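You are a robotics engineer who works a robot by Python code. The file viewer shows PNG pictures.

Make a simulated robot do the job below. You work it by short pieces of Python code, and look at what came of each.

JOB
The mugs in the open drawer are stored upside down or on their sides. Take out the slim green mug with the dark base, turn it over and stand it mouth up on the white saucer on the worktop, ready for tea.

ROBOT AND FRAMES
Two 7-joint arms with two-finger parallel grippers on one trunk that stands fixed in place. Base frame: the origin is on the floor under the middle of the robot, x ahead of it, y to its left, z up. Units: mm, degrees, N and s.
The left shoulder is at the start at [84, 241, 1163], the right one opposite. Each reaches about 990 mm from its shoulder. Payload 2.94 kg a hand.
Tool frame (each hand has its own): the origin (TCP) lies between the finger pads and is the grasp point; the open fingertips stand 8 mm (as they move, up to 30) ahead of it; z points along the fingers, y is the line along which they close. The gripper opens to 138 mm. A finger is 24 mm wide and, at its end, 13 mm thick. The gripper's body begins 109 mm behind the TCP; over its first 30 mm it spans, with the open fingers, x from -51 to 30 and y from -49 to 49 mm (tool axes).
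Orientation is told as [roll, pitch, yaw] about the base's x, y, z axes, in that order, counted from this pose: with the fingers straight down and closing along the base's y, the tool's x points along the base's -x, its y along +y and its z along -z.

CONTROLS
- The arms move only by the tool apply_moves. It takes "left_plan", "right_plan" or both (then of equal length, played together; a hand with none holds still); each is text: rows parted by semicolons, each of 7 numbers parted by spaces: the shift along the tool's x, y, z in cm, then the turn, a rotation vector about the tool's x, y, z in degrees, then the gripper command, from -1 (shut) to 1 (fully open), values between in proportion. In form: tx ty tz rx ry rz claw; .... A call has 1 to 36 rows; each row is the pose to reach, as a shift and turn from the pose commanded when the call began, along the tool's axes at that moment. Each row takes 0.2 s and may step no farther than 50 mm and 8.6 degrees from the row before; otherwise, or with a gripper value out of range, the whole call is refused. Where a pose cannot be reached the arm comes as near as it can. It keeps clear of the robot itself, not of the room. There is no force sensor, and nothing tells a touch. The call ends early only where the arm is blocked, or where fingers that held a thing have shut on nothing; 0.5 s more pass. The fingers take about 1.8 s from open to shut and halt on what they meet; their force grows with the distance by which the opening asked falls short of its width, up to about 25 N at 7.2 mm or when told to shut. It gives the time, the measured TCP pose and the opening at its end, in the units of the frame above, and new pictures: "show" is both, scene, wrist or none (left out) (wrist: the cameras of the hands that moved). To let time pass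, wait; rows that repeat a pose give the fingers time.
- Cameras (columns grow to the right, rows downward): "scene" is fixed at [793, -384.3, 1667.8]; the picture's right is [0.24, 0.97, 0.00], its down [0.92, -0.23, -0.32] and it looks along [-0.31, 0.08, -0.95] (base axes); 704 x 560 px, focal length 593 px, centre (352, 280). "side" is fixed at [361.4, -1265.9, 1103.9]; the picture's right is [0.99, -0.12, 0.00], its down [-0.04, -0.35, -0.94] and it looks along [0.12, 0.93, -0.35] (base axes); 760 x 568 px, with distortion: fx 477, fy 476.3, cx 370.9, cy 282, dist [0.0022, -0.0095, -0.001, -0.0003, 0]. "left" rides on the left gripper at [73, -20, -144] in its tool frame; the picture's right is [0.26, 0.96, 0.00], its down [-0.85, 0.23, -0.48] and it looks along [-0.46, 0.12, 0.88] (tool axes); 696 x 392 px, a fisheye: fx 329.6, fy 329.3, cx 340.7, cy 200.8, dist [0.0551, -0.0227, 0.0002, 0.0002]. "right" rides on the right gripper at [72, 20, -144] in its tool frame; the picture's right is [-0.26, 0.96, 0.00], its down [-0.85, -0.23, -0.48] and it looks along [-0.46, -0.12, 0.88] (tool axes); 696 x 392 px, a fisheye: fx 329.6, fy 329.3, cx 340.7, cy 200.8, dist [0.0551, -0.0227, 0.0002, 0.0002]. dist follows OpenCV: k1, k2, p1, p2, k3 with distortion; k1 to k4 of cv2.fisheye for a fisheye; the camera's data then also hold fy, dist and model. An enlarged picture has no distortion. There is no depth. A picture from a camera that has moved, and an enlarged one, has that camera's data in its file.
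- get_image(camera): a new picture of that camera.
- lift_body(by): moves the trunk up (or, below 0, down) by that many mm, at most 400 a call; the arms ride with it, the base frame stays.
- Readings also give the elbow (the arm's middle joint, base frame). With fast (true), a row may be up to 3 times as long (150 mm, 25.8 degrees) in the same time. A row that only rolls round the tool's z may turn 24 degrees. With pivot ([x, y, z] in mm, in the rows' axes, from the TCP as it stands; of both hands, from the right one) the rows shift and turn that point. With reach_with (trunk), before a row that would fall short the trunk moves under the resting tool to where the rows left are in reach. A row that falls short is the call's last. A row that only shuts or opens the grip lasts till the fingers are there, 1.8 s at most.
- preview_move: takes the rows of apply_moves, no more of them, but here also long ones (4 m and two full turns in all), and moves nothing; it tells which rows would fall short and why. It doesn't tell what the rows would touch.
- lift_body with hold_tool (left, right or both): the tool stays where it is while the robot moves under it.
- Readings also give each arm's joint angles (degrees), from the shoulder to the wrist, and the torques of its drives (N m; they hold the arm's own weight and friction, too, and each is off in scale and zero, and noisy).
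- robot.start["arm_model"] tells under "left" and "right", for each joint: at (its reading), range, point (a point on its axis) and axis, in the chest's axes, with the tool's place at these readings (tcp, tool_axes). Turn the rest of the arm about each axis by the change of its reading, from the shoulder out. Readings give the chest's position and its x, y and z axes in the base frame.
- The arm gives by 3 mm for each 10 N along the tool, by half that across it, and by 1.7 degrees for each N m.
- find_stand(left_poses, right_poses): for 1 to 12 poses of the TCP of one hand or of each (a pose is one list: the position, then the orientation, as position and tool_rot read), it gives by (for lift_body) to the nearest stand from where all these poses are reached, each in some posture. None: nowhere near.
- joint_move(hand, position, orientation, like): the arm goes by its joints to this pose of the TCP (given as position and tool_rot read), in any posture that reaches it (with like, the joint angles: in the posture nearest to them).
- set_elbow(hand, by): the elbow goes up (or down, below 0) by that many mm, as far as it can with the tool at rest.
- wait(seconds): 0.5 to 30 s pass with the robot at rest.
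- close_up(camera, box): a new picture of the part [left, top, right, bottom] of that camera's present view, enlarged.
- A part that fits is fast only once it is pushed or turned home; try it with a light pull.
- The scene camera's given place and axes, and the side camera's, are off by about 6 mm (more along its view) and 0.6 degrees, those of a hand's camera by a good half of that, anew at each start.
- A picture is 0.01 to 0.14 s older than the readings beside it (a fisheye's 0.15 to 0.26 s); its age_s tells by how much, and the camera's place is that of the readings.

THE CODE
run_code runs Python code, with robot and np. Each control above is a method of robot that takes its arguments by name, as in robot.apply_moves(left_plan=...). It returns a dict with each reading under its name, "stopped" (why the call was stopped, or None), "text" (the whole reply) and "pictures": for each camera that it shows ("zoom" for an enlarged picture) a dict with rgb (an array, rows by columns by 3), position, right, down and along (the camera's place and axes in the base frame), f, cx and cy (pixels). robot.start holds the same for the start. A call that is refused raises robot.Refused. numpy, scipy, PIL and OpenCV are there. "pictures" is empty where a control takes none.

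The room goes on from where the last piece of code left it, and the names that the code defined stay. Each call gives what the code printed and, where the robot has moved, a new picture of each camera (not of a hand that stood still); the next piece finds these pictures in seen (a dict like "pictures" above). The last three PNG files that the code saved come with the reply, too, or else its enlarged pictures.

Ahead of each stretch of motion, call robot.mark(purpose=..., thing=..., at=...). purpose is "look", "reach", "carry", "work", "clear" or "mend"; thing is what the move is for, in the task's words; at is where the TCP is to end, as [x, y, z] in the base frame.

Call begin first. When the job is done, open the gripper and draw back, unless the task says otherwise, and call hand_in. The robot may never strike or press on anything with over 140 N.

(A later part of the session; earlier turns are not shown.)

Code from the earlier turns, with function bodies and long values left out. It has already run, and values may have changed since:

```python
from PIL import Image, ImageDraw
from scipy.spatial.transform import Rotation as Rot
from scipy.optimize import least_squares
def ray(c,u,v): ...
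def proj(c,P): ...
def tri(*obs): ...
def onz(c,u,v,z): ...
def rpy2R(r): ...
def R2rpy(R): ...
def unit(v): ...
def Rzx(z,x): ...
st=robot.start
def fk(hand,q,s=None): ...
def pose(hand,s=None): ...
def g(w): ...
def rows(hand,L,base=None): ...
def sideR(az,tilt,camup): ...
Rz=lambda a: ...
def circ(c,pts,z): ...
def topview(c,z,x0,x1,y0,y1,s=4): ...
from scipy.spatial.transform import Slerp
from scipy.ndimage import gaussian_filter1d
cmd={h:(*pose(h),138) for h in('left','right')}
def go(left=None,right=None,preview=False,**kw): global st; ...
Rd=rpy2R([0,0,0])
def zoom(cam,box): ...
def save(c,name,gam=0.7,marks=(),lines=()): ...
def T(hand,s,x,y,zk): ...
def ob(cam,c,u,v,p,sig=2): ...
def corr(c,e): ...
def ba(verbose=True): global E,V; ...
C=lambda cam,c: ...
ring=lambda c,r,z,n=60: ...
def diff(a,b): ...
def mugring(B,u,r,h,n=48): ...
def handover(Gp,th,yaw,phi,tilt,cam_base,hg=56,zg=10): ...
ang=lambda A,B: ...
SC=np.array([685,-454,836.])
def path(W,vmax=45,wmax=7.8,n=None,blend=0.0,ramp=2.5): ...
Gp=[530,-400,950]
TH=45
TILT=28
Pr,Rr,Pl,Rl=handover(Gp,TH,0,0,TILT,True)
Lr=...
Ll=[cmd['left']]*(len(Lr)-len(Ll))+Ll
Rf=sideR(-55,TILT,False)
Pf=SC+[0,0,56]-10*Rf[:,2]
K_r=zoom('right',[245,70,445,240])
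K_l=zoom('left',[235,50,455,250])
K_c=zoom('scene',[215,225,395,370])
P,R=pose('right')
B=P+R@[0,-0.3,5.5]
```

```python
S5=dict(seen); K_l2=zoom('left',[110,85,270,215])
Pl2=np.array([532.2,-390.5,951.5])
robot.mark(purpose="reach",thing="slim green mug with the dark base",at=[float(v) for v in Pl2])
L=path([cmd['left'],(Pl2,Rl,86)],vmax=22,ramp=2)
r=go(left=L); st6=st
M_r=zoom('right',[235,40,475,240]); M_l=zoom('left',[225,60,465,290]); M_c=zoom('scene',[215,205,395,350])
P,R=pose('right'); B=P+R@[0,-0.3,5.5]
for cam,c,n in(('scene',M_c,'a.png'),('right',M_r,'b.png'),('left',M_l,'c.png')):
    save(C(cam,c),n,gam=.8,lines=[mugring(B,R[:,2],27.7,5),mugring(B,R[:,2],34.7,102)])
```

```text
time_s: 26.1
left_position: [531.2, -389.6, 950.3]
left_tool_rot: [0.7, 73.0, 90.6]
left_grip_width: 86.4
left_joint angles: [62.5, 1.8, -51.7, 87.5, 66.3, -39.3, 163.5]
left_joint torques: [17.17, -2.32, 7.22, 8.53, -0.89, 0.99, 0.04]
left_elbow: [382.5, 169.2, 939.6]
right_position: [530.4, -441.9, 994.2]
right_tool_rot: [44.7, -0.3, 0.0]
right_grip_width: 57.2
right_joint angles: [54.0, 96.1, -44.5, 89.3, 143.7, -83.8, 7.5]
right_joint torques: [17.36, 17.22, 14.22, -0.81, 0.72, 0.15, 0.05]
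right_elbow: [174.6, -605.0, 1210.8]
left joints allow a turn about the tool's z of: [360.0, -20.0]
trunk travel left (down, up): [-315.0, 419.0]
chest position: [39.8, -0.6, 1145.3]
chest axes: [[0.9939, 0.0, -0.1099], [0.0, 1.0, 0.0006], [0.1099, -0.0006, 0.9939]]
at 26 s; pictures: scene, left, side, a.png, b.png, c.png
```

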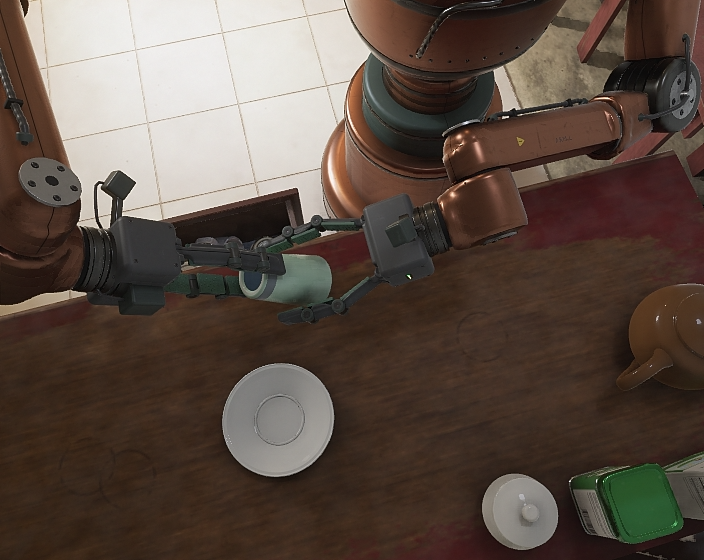

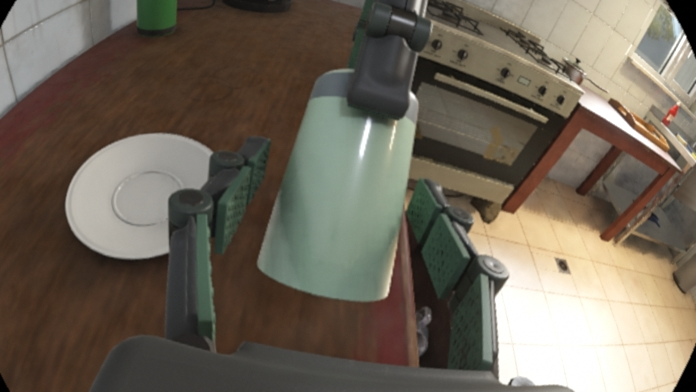

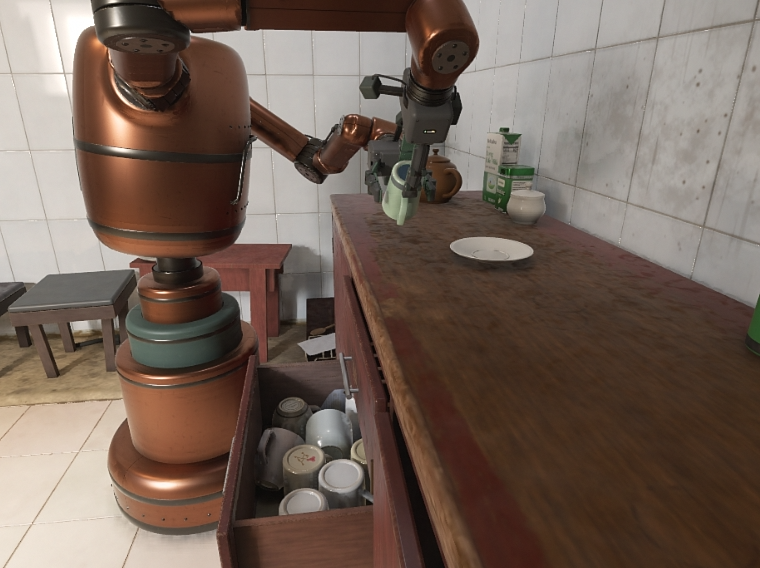

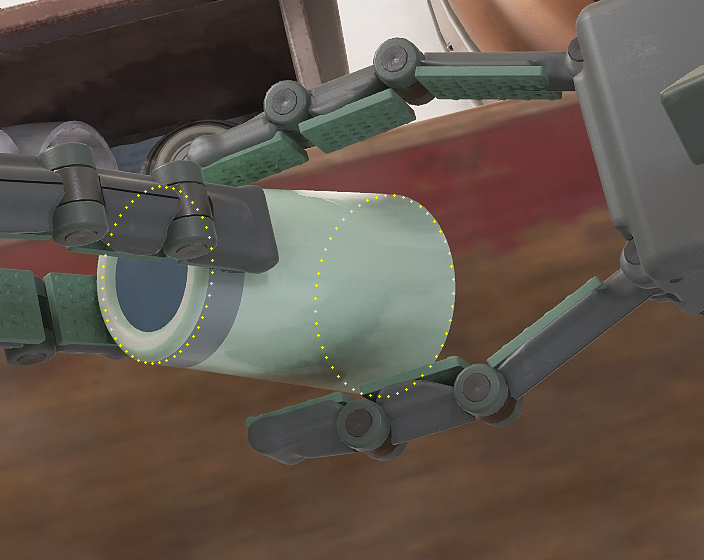

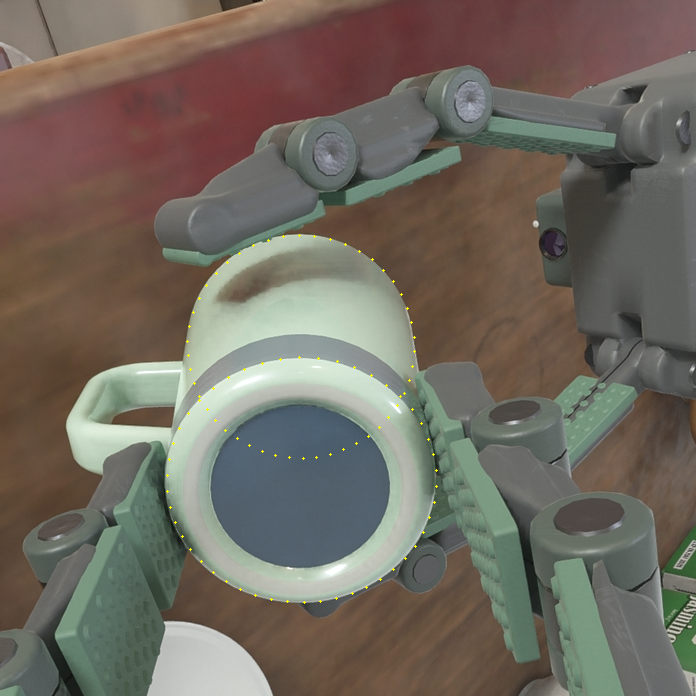

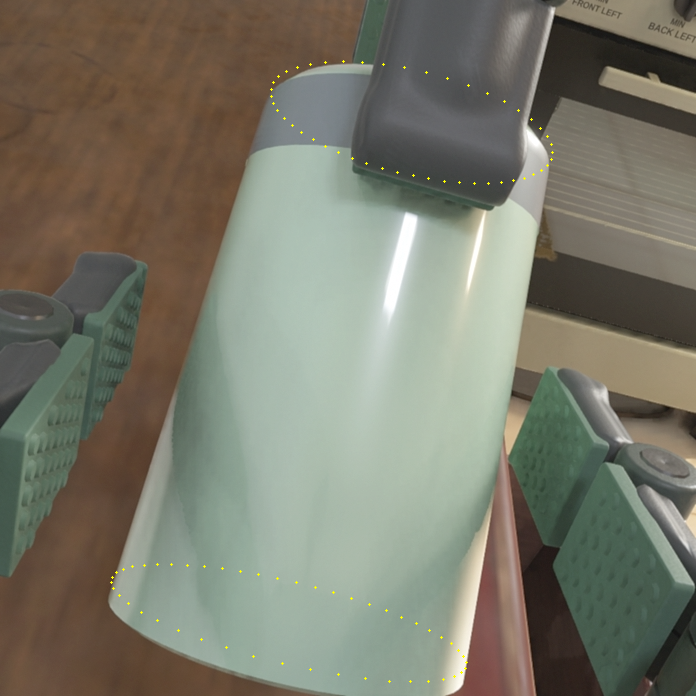

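```python
M_l2=zoom('left',[60,120,230,270])
P,R,_=cmd['left']
r=go(left=[(P,R,0)]*3); st7=st
O_r=zoom('right',[235,40,475,240]); O_l=zoom('left',[215,55,475,315]); O_c=zoom('scene',[215,205,395,350])
P,R=pose('right'); B=P+R@[0,-0.3,5.5]
for cam,c,n in(('scene',O_c,'a.png'),('right',O_r,'b.png'),('left',O_l,'c.png')):
    save(C(cam,c),n,gam=.8,lines=[mugring(B,R[:,2],27.7,5),mugring(B,R[:,2],34.7,102)])
```

```text
time_s: 27.5
left_position: [531.2, -389.1, 950.7]
left_tool_rot: [1.2, 72.9, 91.1]
left_grip_width: 64.2
left_joint angles: [62.5, 1.8, -51.6, 87.6, 66.1, -39.5, 163.9]
left_joint torques: [17.97, -4.54, 6.89, 8.97, -0.52, 1.2, -0.12]
left_elbow: [382.5, 169.2, 939.6]
right_position: [529.5, -443.9, 994.1]
right_tool_rot: [44.9, -0.2, 0.1]
right_grip_width: 57.2
right_joint angles: [54.0, 96.1, -44.5, 89.2, 143.7, -84.0, 7.5]
right_joint torques: [17.55, 16.58, 14.04, -0.94, 0.76, 0.28, -0.01]
right_elbow: [174.6, -605.0, 1210.8]
left joints allow a turn about the tool's z of: [360.0, -20.0]
trunk travel left (down, up): [-315.0, 419.0]
chest position: [39.8, -0.6, 1145.3]
chest axes: [[0.9939, 0.0001, -0.1099], [0.0, 1.0, 0.0007], [0.1099, -0.0007, 0.9939]]
at 28 s; pictures: scene, left, side, a.png, b.png, c.png
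```

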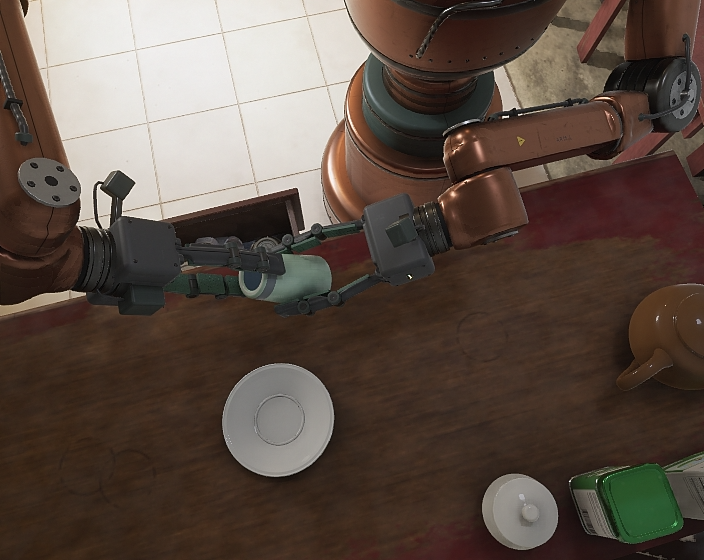

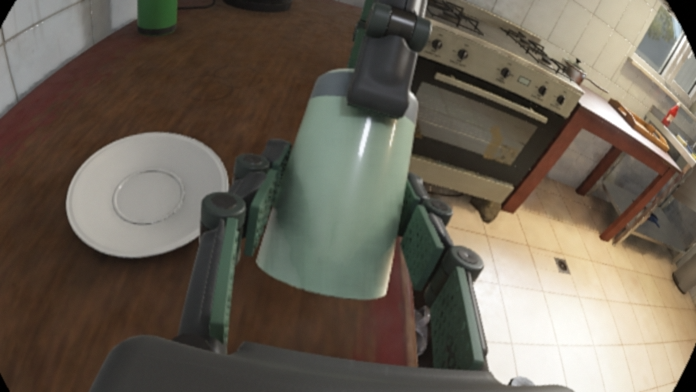

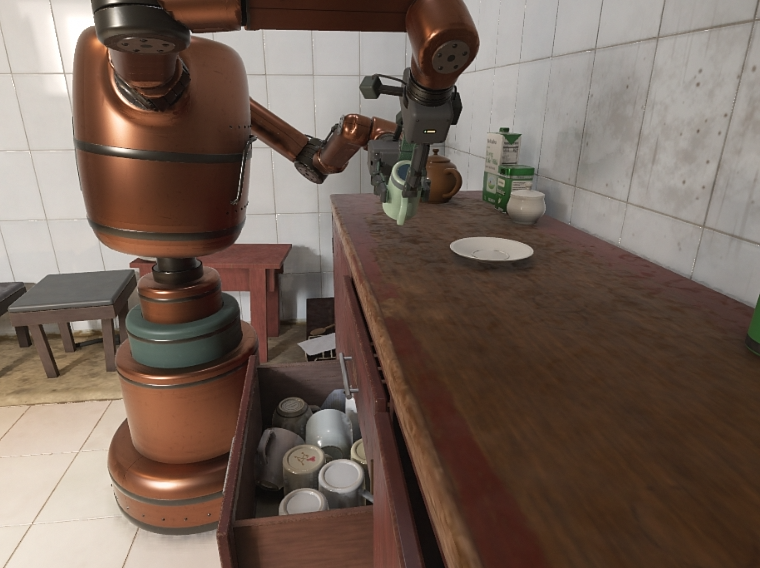

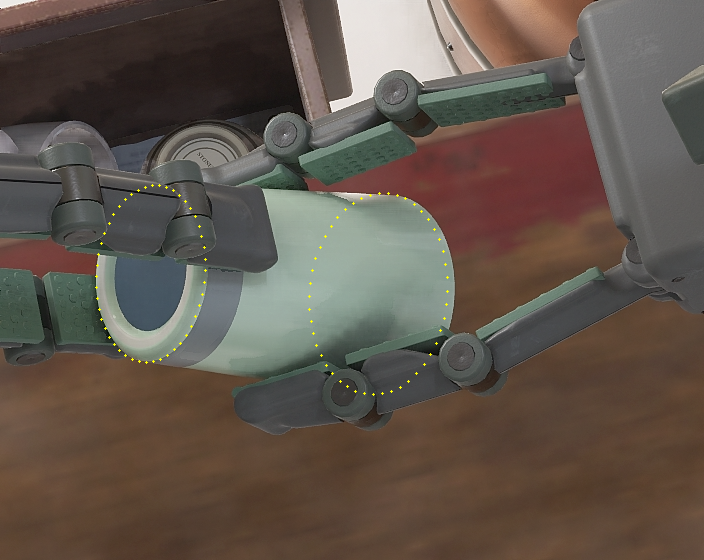

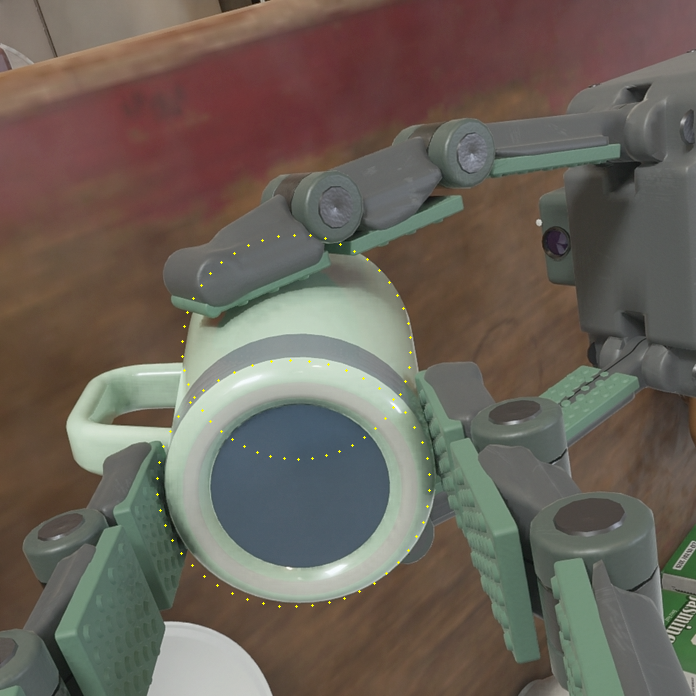

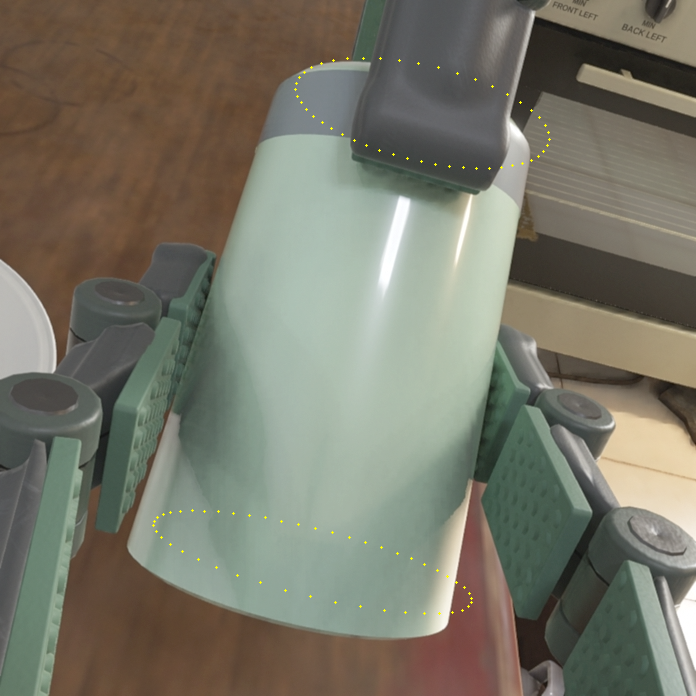

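```python
O_l2=zoom('left',[60,115,236,275]); save(C('left',O_l2),'a.png',gam=1.0,marks=[V['saucer']],lines=[mugring(V['saucer'],[0,0,1],31.5,0),mugring(V['saucer'],[0,0,1],74.5,13)])
save(C('side',Z_side430),'b.png',gam=1,marks=[V['saucer']],lines=[mugring(V['saucer'],[0,0,1],31.5,0),mugring(V['saucer'],[0,0,1],74.5,13)])
save(C('scene',Z_scene200),'c.png',gam=1,marks=[V['saucer']],lines=[mugring(V['saucer'],[0,0,1],31.5,0),mugring(V['saucer'],[0,0,1],74.5,13)])
print(Rot.from_matrix(Rl.T@Rf).as_rotvec(degrees=True),Pf)
Ll=path([cmd['left'],(Pf+[-8,3,58],Rf,0),(Pf+[0,0,30],Rf,0)],vmax=[30,14],wmax=7.8,blend=1.0,ramp=3)
Lr=path([(Pr,Rr,90),(Pr-70*Rr[:,2],Rr,100),([455,-610,1095],Rr,138)],vmax=[25,38],blend=.8,ramp=2)
Ll=[cmd['left']]*4+Ll; Lr=Lr+[Lr[-1]]*(len(Ll)-len(Lr))
print(len(Ll)); go(left=Ll+[(Pf-[0,0,8],Rf,0)],right=Lr+[Lr[-1]],preview=True)
for P,R,_ in Ll[4::3]: print(P,np.round(R[:,2]*100),'cam z',(P+R@[95,-20,-135])[2].round(),'wrist',(P-257*R[:,2]).round())
```

```text
[-15.3 -46.6 159.4] [ 679.9 -446.8  896.7]
31
PREVIEW every row is in reach
[ 533.3 -390.9  951.5] [ -0. -95. -30.] cam z 1083.0 wrist [ 534. -146. 1028.]
[ 548.2 -396.6  951.9] [ -2. -92. -38.] cam z 1093.0 wrist [ 552. -159. 1050.]
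[ 567.4 -403.9  952.3] [  1. -87. -49.] cam z 1092.0 wrist [ 566. -179. 1077.]
[ 586.6 -411.2  952.7] [  7. -82. -57.] cam z 1078.0 wrist [ 568. -201. 1099.]
[ 605.7 -418.5  953.2] [ 16. -77. -62.] cam z 1051.0 wrist [ 563. -221. 1112.]
[ 624.9 -425.8  953.6] [ 28. -73. -62.] cam z 1016.0 wrist [ 554. -238. 1114.]
[ 644.1 -433.2  954.1] [ 38. -71. -59.] cam z 980.0 wrist [ 545. -250. 1105.]
[ 663.2 -440.4  953.9] [ 47. -72. -51.] cam z 946.0 wrist [ 541. -257. 1086.]
[ 677.4 -445.8  934.9] [ 51. -72. -47.] cam z 915.0 wrist [ 547. -260. 1056.]
at 28 s; pictures: scene, side, a.png, b.png, c.png
```

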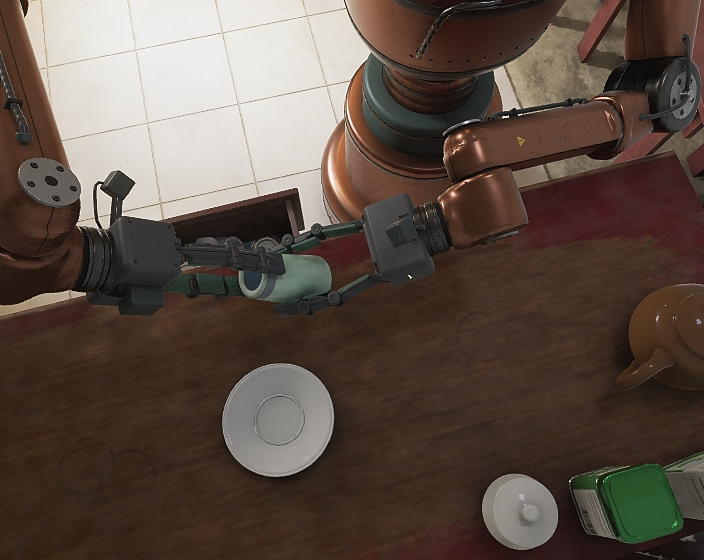

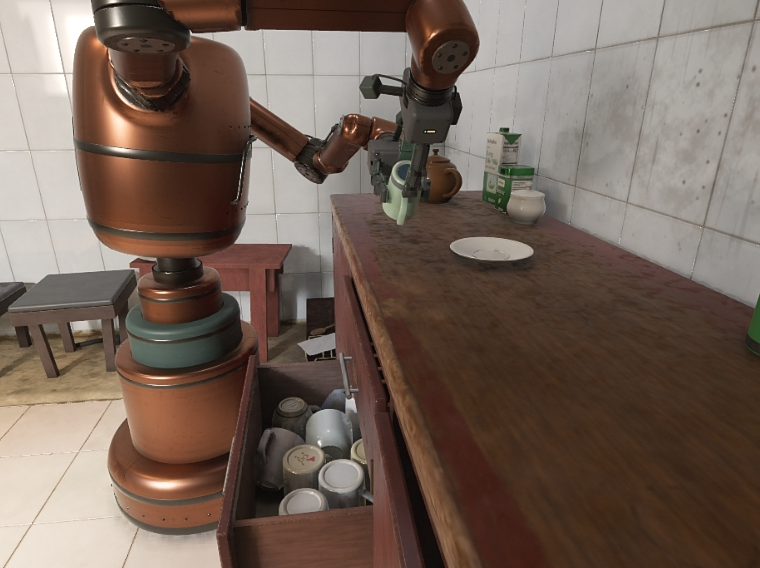

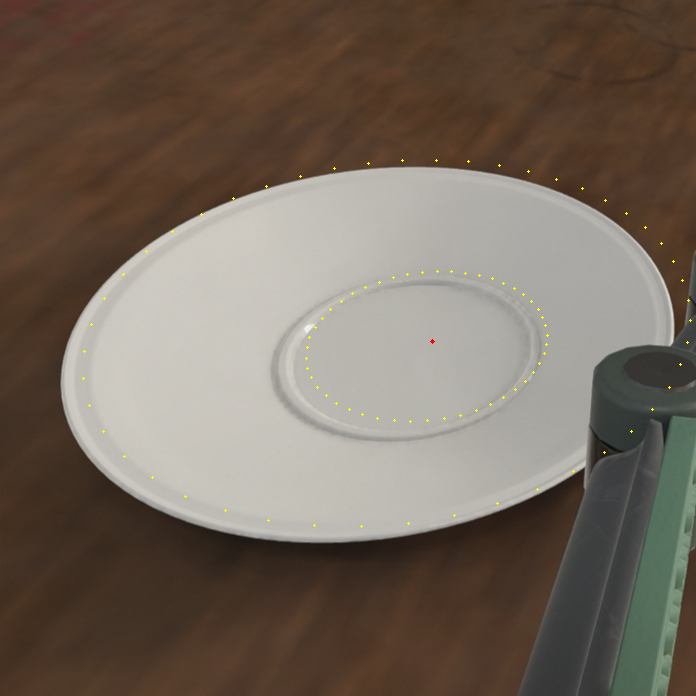

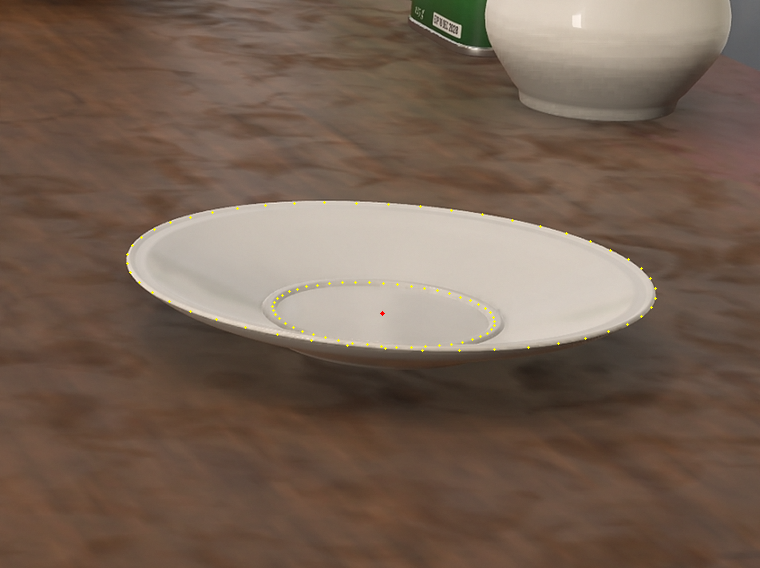

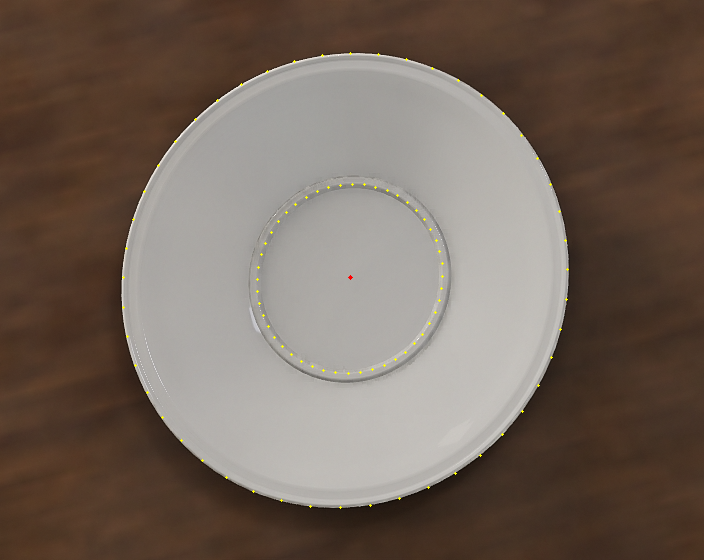

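```python
robot.mark(purpose="clear",thing="slim green mug with the dark base",at=[455,-610,1095])
Lr=[(Pr,Rr,76)]+path([(Pr,Rr,84),(Pr-70*Rr[:,2],Rr,100),([455,-610,1095],Rr,138)],vmax=[25,38],blend=.8,ramp=2)
r=go(right=Lr)
O2_l=zoom('left',[215,55,475,315]); Image.fromarray(diff(O_l,O2_l)).save('a.png')
O2_s=zoom('side',[355,145,465,235]); save(O2_s,'b.png',gam=1); st8=st
```

```text
time_s: 30.5
left_position: [531.3, -389.3, 949.8]
left_tool_rot: [1.1, 72.6, 91.0]
left_grip_width: 64.2
left_joint angles: [62.5, 1.8, -51.7, 87.5, 66.2, -39.5, 163.7]
left_joint torques: [18.65, -4.41, 8.05, 9.18, -0.87, 1.41, 0.04]
left_elbow: [382.5, 169.2, 939.6]
right_position: [455.3, -608.7, 1095.8]
right_tool_rot: [44.9, -0.1, 0.0]
right_grip_width: 137.9
right_joint angles: [56.2, 101.0, -39.6, 62.0, 144.1, -113.2, -3.8]
right_joint torques: [14.02, 18.46, 11.03, -0.32, 0.21, -0.17, 0.05]
right_elbow: [150.4, -600.9, 1239.2]
right joints allow a turn about the tool's z of: [180.0, -170.0]
trunk travel left (down, up): [-315.0, 419.0]
chest position: [39.8, -0.7, 1145.3]
chest axes: [[0.9939, 0.0001, -0.1099], [0.0, 1.0, 0.0007], [0.1099, -0.0007, 0.9939]]
at 30 s; pictures: scene, right, side, a.png, b.png
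```

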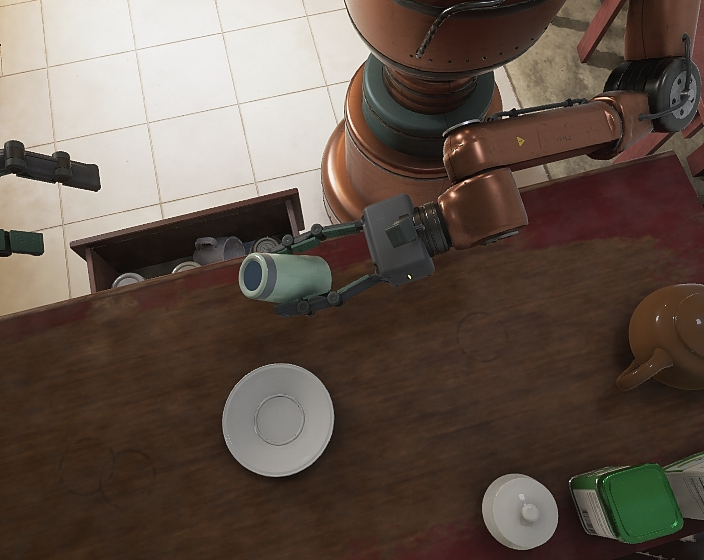

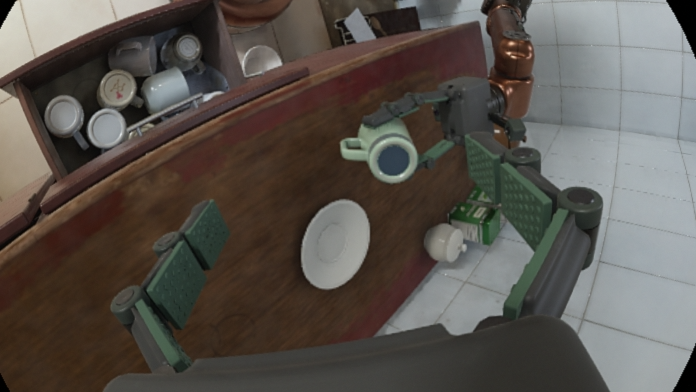

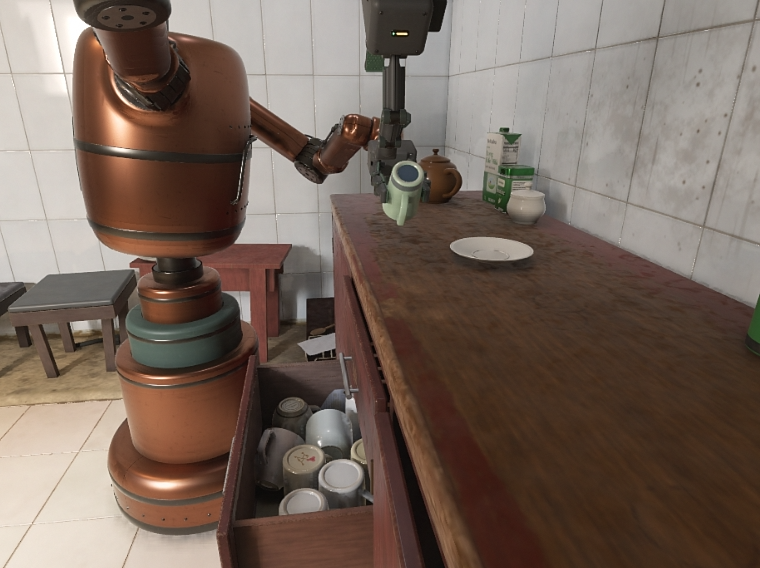

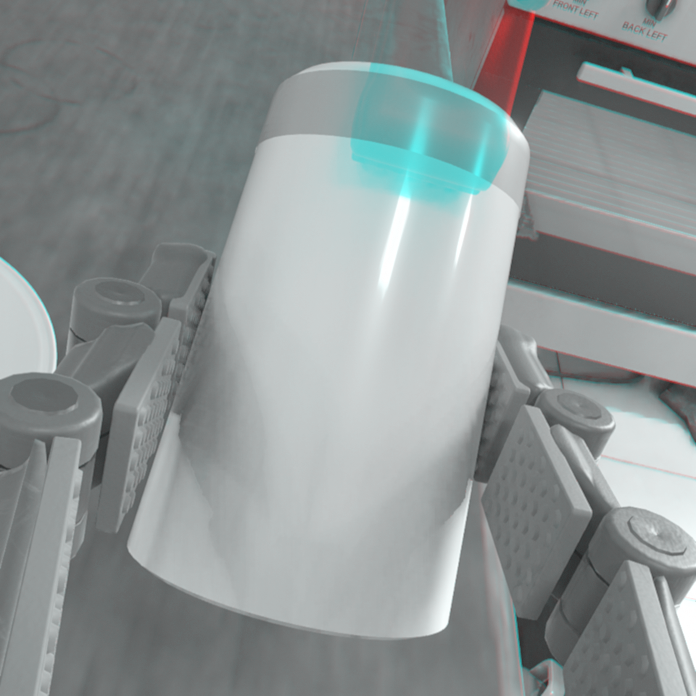

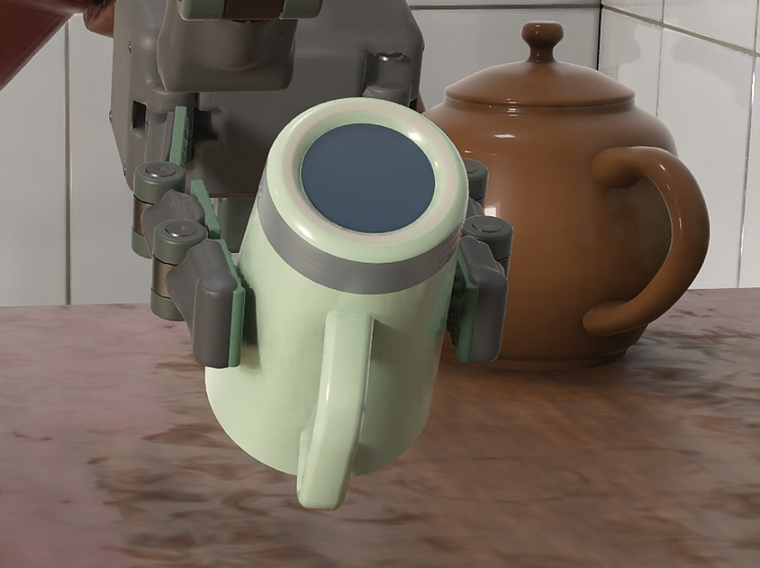

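```python
Q_r=zoom('right',[280,185,390,300]); Q_c=zoom('scene',[215,205,395,350]); Q_r2=zoom('right',[325,90,445,200])
robot.mark(purpose="carry",thing="slim green mug with the dark base",at=[float(v) for v in Pf])
Ll=path([cmd['left'],(Pf+[-7,4,58],Rf,0),(Pf+[1,1,28],Rf,0)],vmax=[30,14],wmax=7.8,blend=1.0,ramp=3)
r=go(left=Ll); st9=st
U_l=zoom('left',[200,0,490,310]); U_s=zoom('side',[425,170,565,275]); U_c=zoom('scene',[195,345,365,485]); U_r=zoom('right',[285,180,425,310])
for c,n in((U_l,'a.png'),(U_s,'b.png'),(U_c,'c.png')): save(c,n,gam=1)
```

```text
time_s: 36.2
left_position: [679.4, -445.2, 924.1]
left_tool_rot: [-0.4, -61.9, -54.5]
left_grip_width: 64.2
left_joint angles: [93.3, -6.5, -89.5, 52.2, 33.3, -23.3, 66.4]
left_joint torques: [20.42, 5.77, 7.69, -0.88, -1.48, 0.62, 0.02]
left_elbow: [406.9, 64.4, 1092.5]
right_position: [455.6, -608.6, 1095.6]
right_tool_rot: [44.8, 0.1, 0.0]
right_grip_width: 137.9
right_joint angles: [56.3, 100.8, -39.6, 62.0, 143.9, -113.2, -3.7]
right_joint torques: [13.41, 18.64, 11.17, -0.18, 0.26, -0.18, -0.02]
right_elbow: [150.4, -600.9, 1239.2]
left joints allow a turn about the tool's z of: [360.0, -150.0]
trunk travel left (down, up): [-315.0, 419.0]
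chest position: [39.0, -1.4, 1145.0]
chest axes: [[0.994, 0.0001, -0.1096], [0.0, 1.0, 0.0008], [0.1096, -0.0008, 0.994]]
at 36 s; pictures: scene, left, side, a.png, b.png, c.png
```

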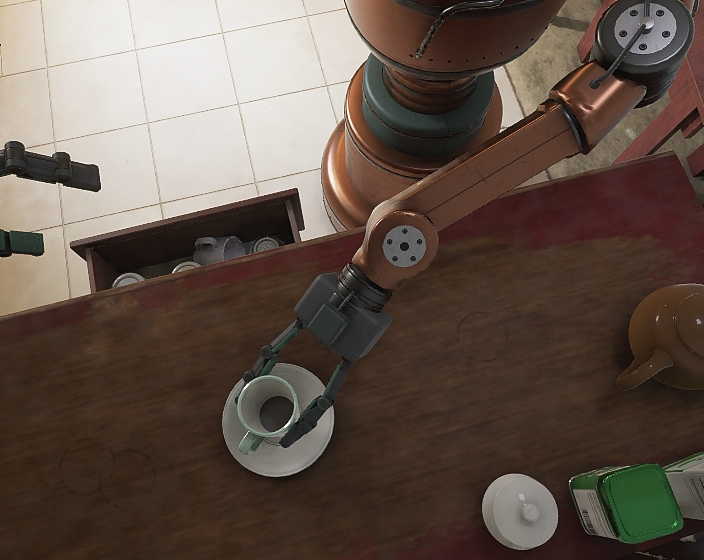

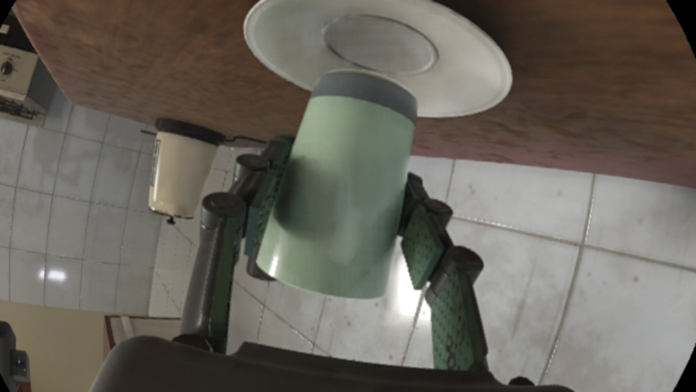

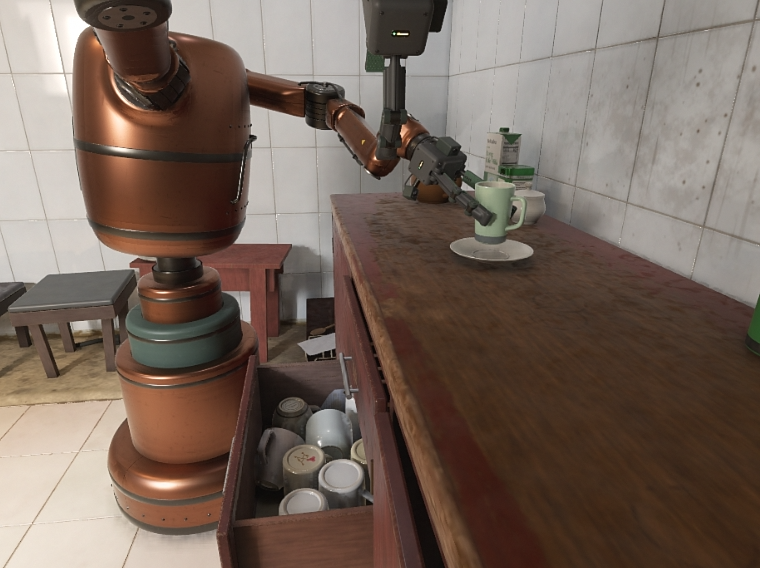

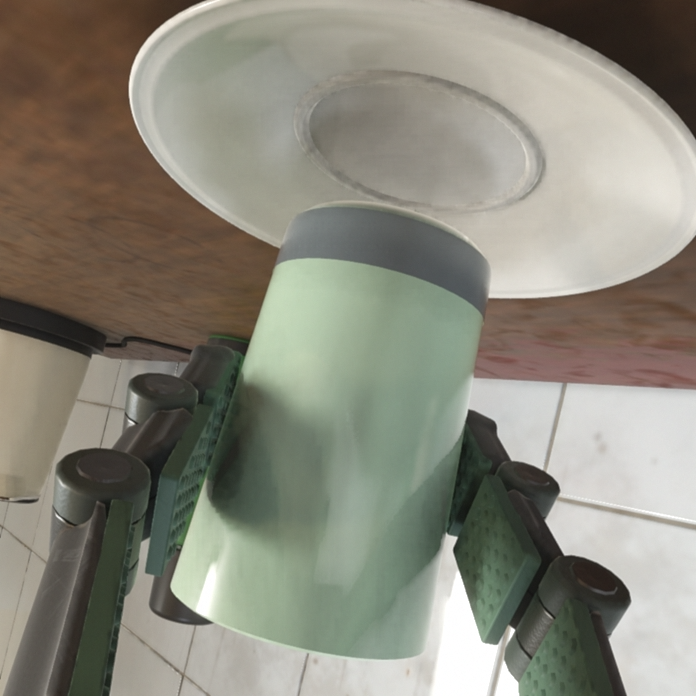

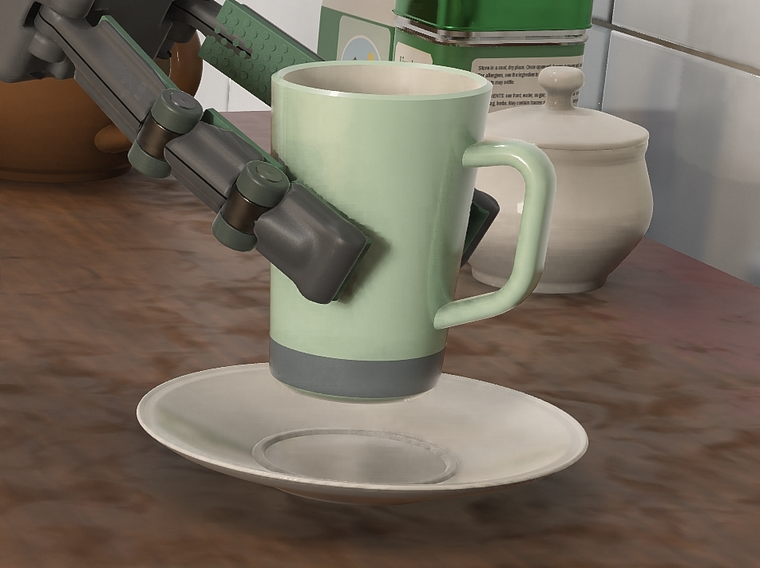

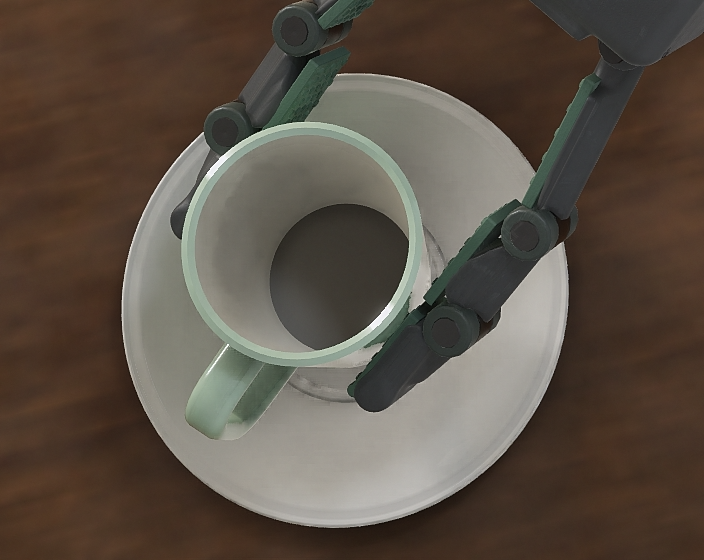

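```python
def ringres(c,pts,B,u,r,h):
    uv=proj(c,np.array(mugring(B,u,r,h,720))); cen=uv.mean(0); out=[]
    for p in pts:
        d=np.linalg.norm(uv-p,axis=1); i=d.argmin(); t=unit(uv[(i+1)%720]-uv[i-1]); n=np.array([-t[1],t[0]])
        if n@(uv[i]-cen)<0:n=-n
        out.append((np.array(p)-uv[i])@n)
    return out
cs,cc,cl,cr=C('side',U_s),C('scene',U_c),C('left',U_l),C('right',U_r)
def model(x):
    B=x[:3]; u=unit([x[3]/100,x[4]/100,1]); Sc=x[5:8]; H,r1,hb,rb,hr,rr,rw=x[8:15]; el=x[15:21]; return B,u,Sc,H,r1,hb,rb,hr,rr,rw,el
def f(x):
    B,u,Sc,H,r1,hb,rb,hr,rr,rw,el=model(x); c2=corr(cl,el); Z=[0,0,1]; r=[]
    r+=ringres(cs,[(272,77),(310,64),(370,61),(440,66),(493,87),(450,98),(390,100),(320,92)],B,u,r1,H)
    r+=ringres(cc,[(181,245),(305,122),(423,242),(300,367),(217,159),(388,158),(214,329)],B,u,r1,H)
    r+=ringres(c2,[(171,588),(210,621),(290,650),(370,659),(424,651)],B,u,r1,H)
    r+=ringres(cs,[(270,338),(300,353),(360,361),(410,359),(445,348)],B,u,rb,hb)
    r+=ringres(c2,[(276,265),(320,258),(390,269),(450,292),(484,315)],B,u,rb,hb)
    r+=ringres(cs,[(320,401),(360,404),(395,402)],B,u,24,0)
    r+=ringres(c2,[(350,200),(395,206),(440,222)],B,u,24,0)
    r+=ringres(cs,[(136,412),(200,370),(260,363),(500,386),(588,441),(500,483),(380,491),(230,471)],Sc,Z,rr,hr)
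    r+=ringres(cc,[(122,300),(350,73),(568,290),(340,528),(180,455),(500,462),(490,122)],Sc,Z,rr,hr)
    r+=ringres(c2,[(129,85),(170,20),(180,183),(275,246),(530,298),(640,277),(600,57),(670,117)],Sc,Z,rr,hr)
    r+=ringres(c2,[(294,118),(380,69),(480,93),(545,168),(460,212),(350,189)],Sc,Z,rw,0)
    r+=ringres(cs,[(252,450),(340,428),(458,464),(420,439)],Sc,Z,rw,0)
    r+=ringres(C('scene',Z_scene200),[(249,281),(352,176),(452,278),(348,383)],Sc,Z,rw,0)
    return np.r_[r,el/np.array([2,2,2,.5,.5,.5])]
x0=np.r_[685,-453,864,0,0,685,-454,838,102,34.7,15,28.6,13,74.5,34,np.zeros(6)]
rs=least_squares(f,x0,loss='soft_l1',diff_step=None); B,u,Sc,H,r1,hb,rb,hr,rr,rw,el=model(rs.x)
print('B',B,'tilt deg',np.degrees(u[:2]),'Sc',Sc,rs.x[8:]); print(rs.fun); print(np.sqrt(np.diag(np.linalg.inv(rs.jac.T@rs.jac))))
for c,n in((corr(cl,el),'a.png'),(cs,'b.png'),(cr,'c.png')):
    save(c,n,gam=1,lines=[mugring(B,u,r1,H),mugring(B,u,24,0),mugring([B[0],B[1],Sc[2]],[0,0,1],24,0)])
```

```text
B [ 682.5 -451.3  863.5] tilt deg [ 0.1 -0.9] Sc [ 685.2 -453.5  837. ] [102.4  34.9  16.2  29.4  13.3  74.5  34.6   0.2  -1.9   0.3  -0.2  -0.1
  -0. ]
[-0.1 -1.2  0.   0.7  0.7  0.3  1.1 -0.7 -0.7  0.6  2.3  0.1  1.3 -0.8
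 -3.4 -0.3  1.1  2.2 -1.9 -0.4 -0.   1.2  0.4 -0.2  0.8 -0.7 -0.3  0.3
 -1.1  0.3  1.6  0.2 -0.4  0.5 -0.1 -1.1  0.2  3.6  2.5  0.9 -0.1 -1.6
  1.4  2.4  2.2  0.3 -0.8  0.6 -1.8  2.8 -0.6 -1.7  0.4 -0.5  1.5 -0.4
 -1.5  1.1 -4.4 -0.6  1.6 -0.2  0.8 -1.8  1.1  0.   2.  -0.9  2.3  0.4
 -1.  -0.8  0.2  0.1 -0.9  0.2 -0.3 -0.1 -0.1]
[0.4 0.5 0.2 0.4 0.4 0.1 0.2 0.3 0.2 0.1 0.3 0.4 0.3 0.1 0.1 1.2 0.7 0.4
 0.2 0.4 0.1]
at 36 s; pictures: a.png, b.png, c.png
```

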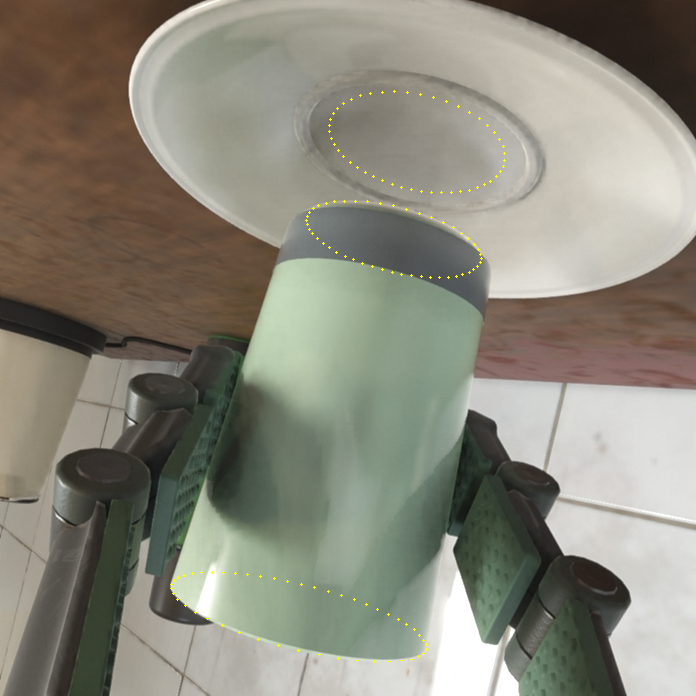

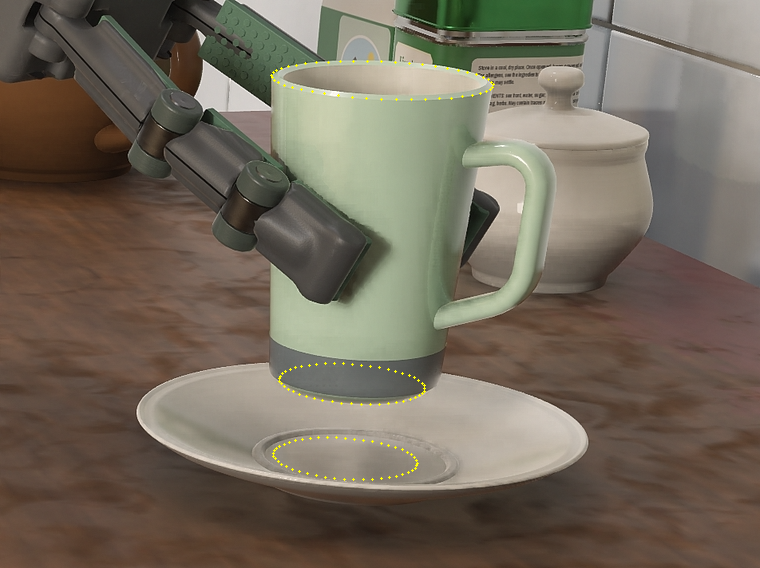

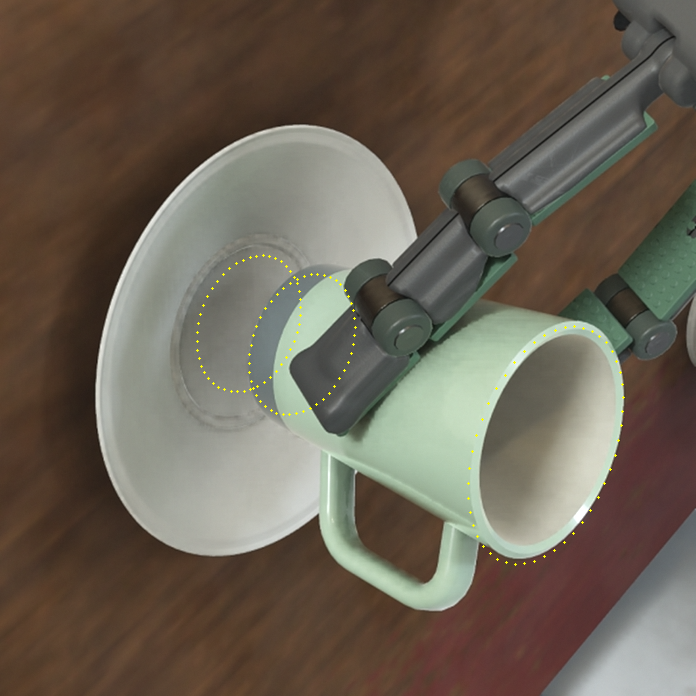

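```python
P,R,_=cmd['left']; dR=Rot.from_euler('x',-0.6,degrees=True).as_matrix()
Rp=dR@R; Pp=B+dR@(P-B)+np.array([2.7,-2.2,-27.5])
robot.mark(purpose="carry",thing="slim green mug with the dark base",at=[float(v) for v in Pp])
L=path([cmd['left'],(Pp+[0,0,9],Rp,0),(Pp,Rp,0)],vmax=[8,4],blend=.5,ramp=2)
r=go(left=L); st10=st
W_l=zoom('left',[220,20,530,200]); W_s=zoom('side',[425,170,565,275]); W_r=zoom('right',[285,180,425,310])
save(C('left',W_l),'a.png',gam=1); save(C('side',W_s),'b.png',gam=1,lines=[mugring(Sc,[0,0,1],r1,H)]); save(W_r,'c.png',gam=1)
```

```text
time_s: 37.9
left_position: [683.1, -445.2, 895.8]
left_tool_rot: [-0.6, -62.5, -54.4]
left_grip_width: 64.2
left_joint angles: [89.8, -9.1, -89.2, 47.3, 29.9, -20.6, 66.1]
left_joint torques: [20.78, 4.14, 6.81, 0.67, -1.14, 0.61, -0.06]
left_elbow: [399.4, 56.4, 1069.0]
right_position: [455.5, -608.5, 1095.7]
right_tool_rot: [44.8, 0.1, 0.0]
right_grip_width: 137.9
right_joint angles: [56.3, 100.8, -39.6, 62.0, 143.9, -113.2, -3.7]
right_joint torques: [13.54, 18.67, 11.18, 0.07, 0.24, -0.1, 0.03]
right_elbow: [150.4, -600.9, 1239.2]
left joints allow a turn about the tool's z of: [350.0, -150.0]
trunk travel left (down, up): [-315.0, 419.0]
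chest position: [38.8, -1.3, 1145.1]
chest axes: [[0.994, 0.0001, -0.1094], [0.0, 1.0, 0.0007], [0.1094, -0.0007, 0.994]]
at 38 s; pictures: scene, left, side, a.png, b.png, c.png
```

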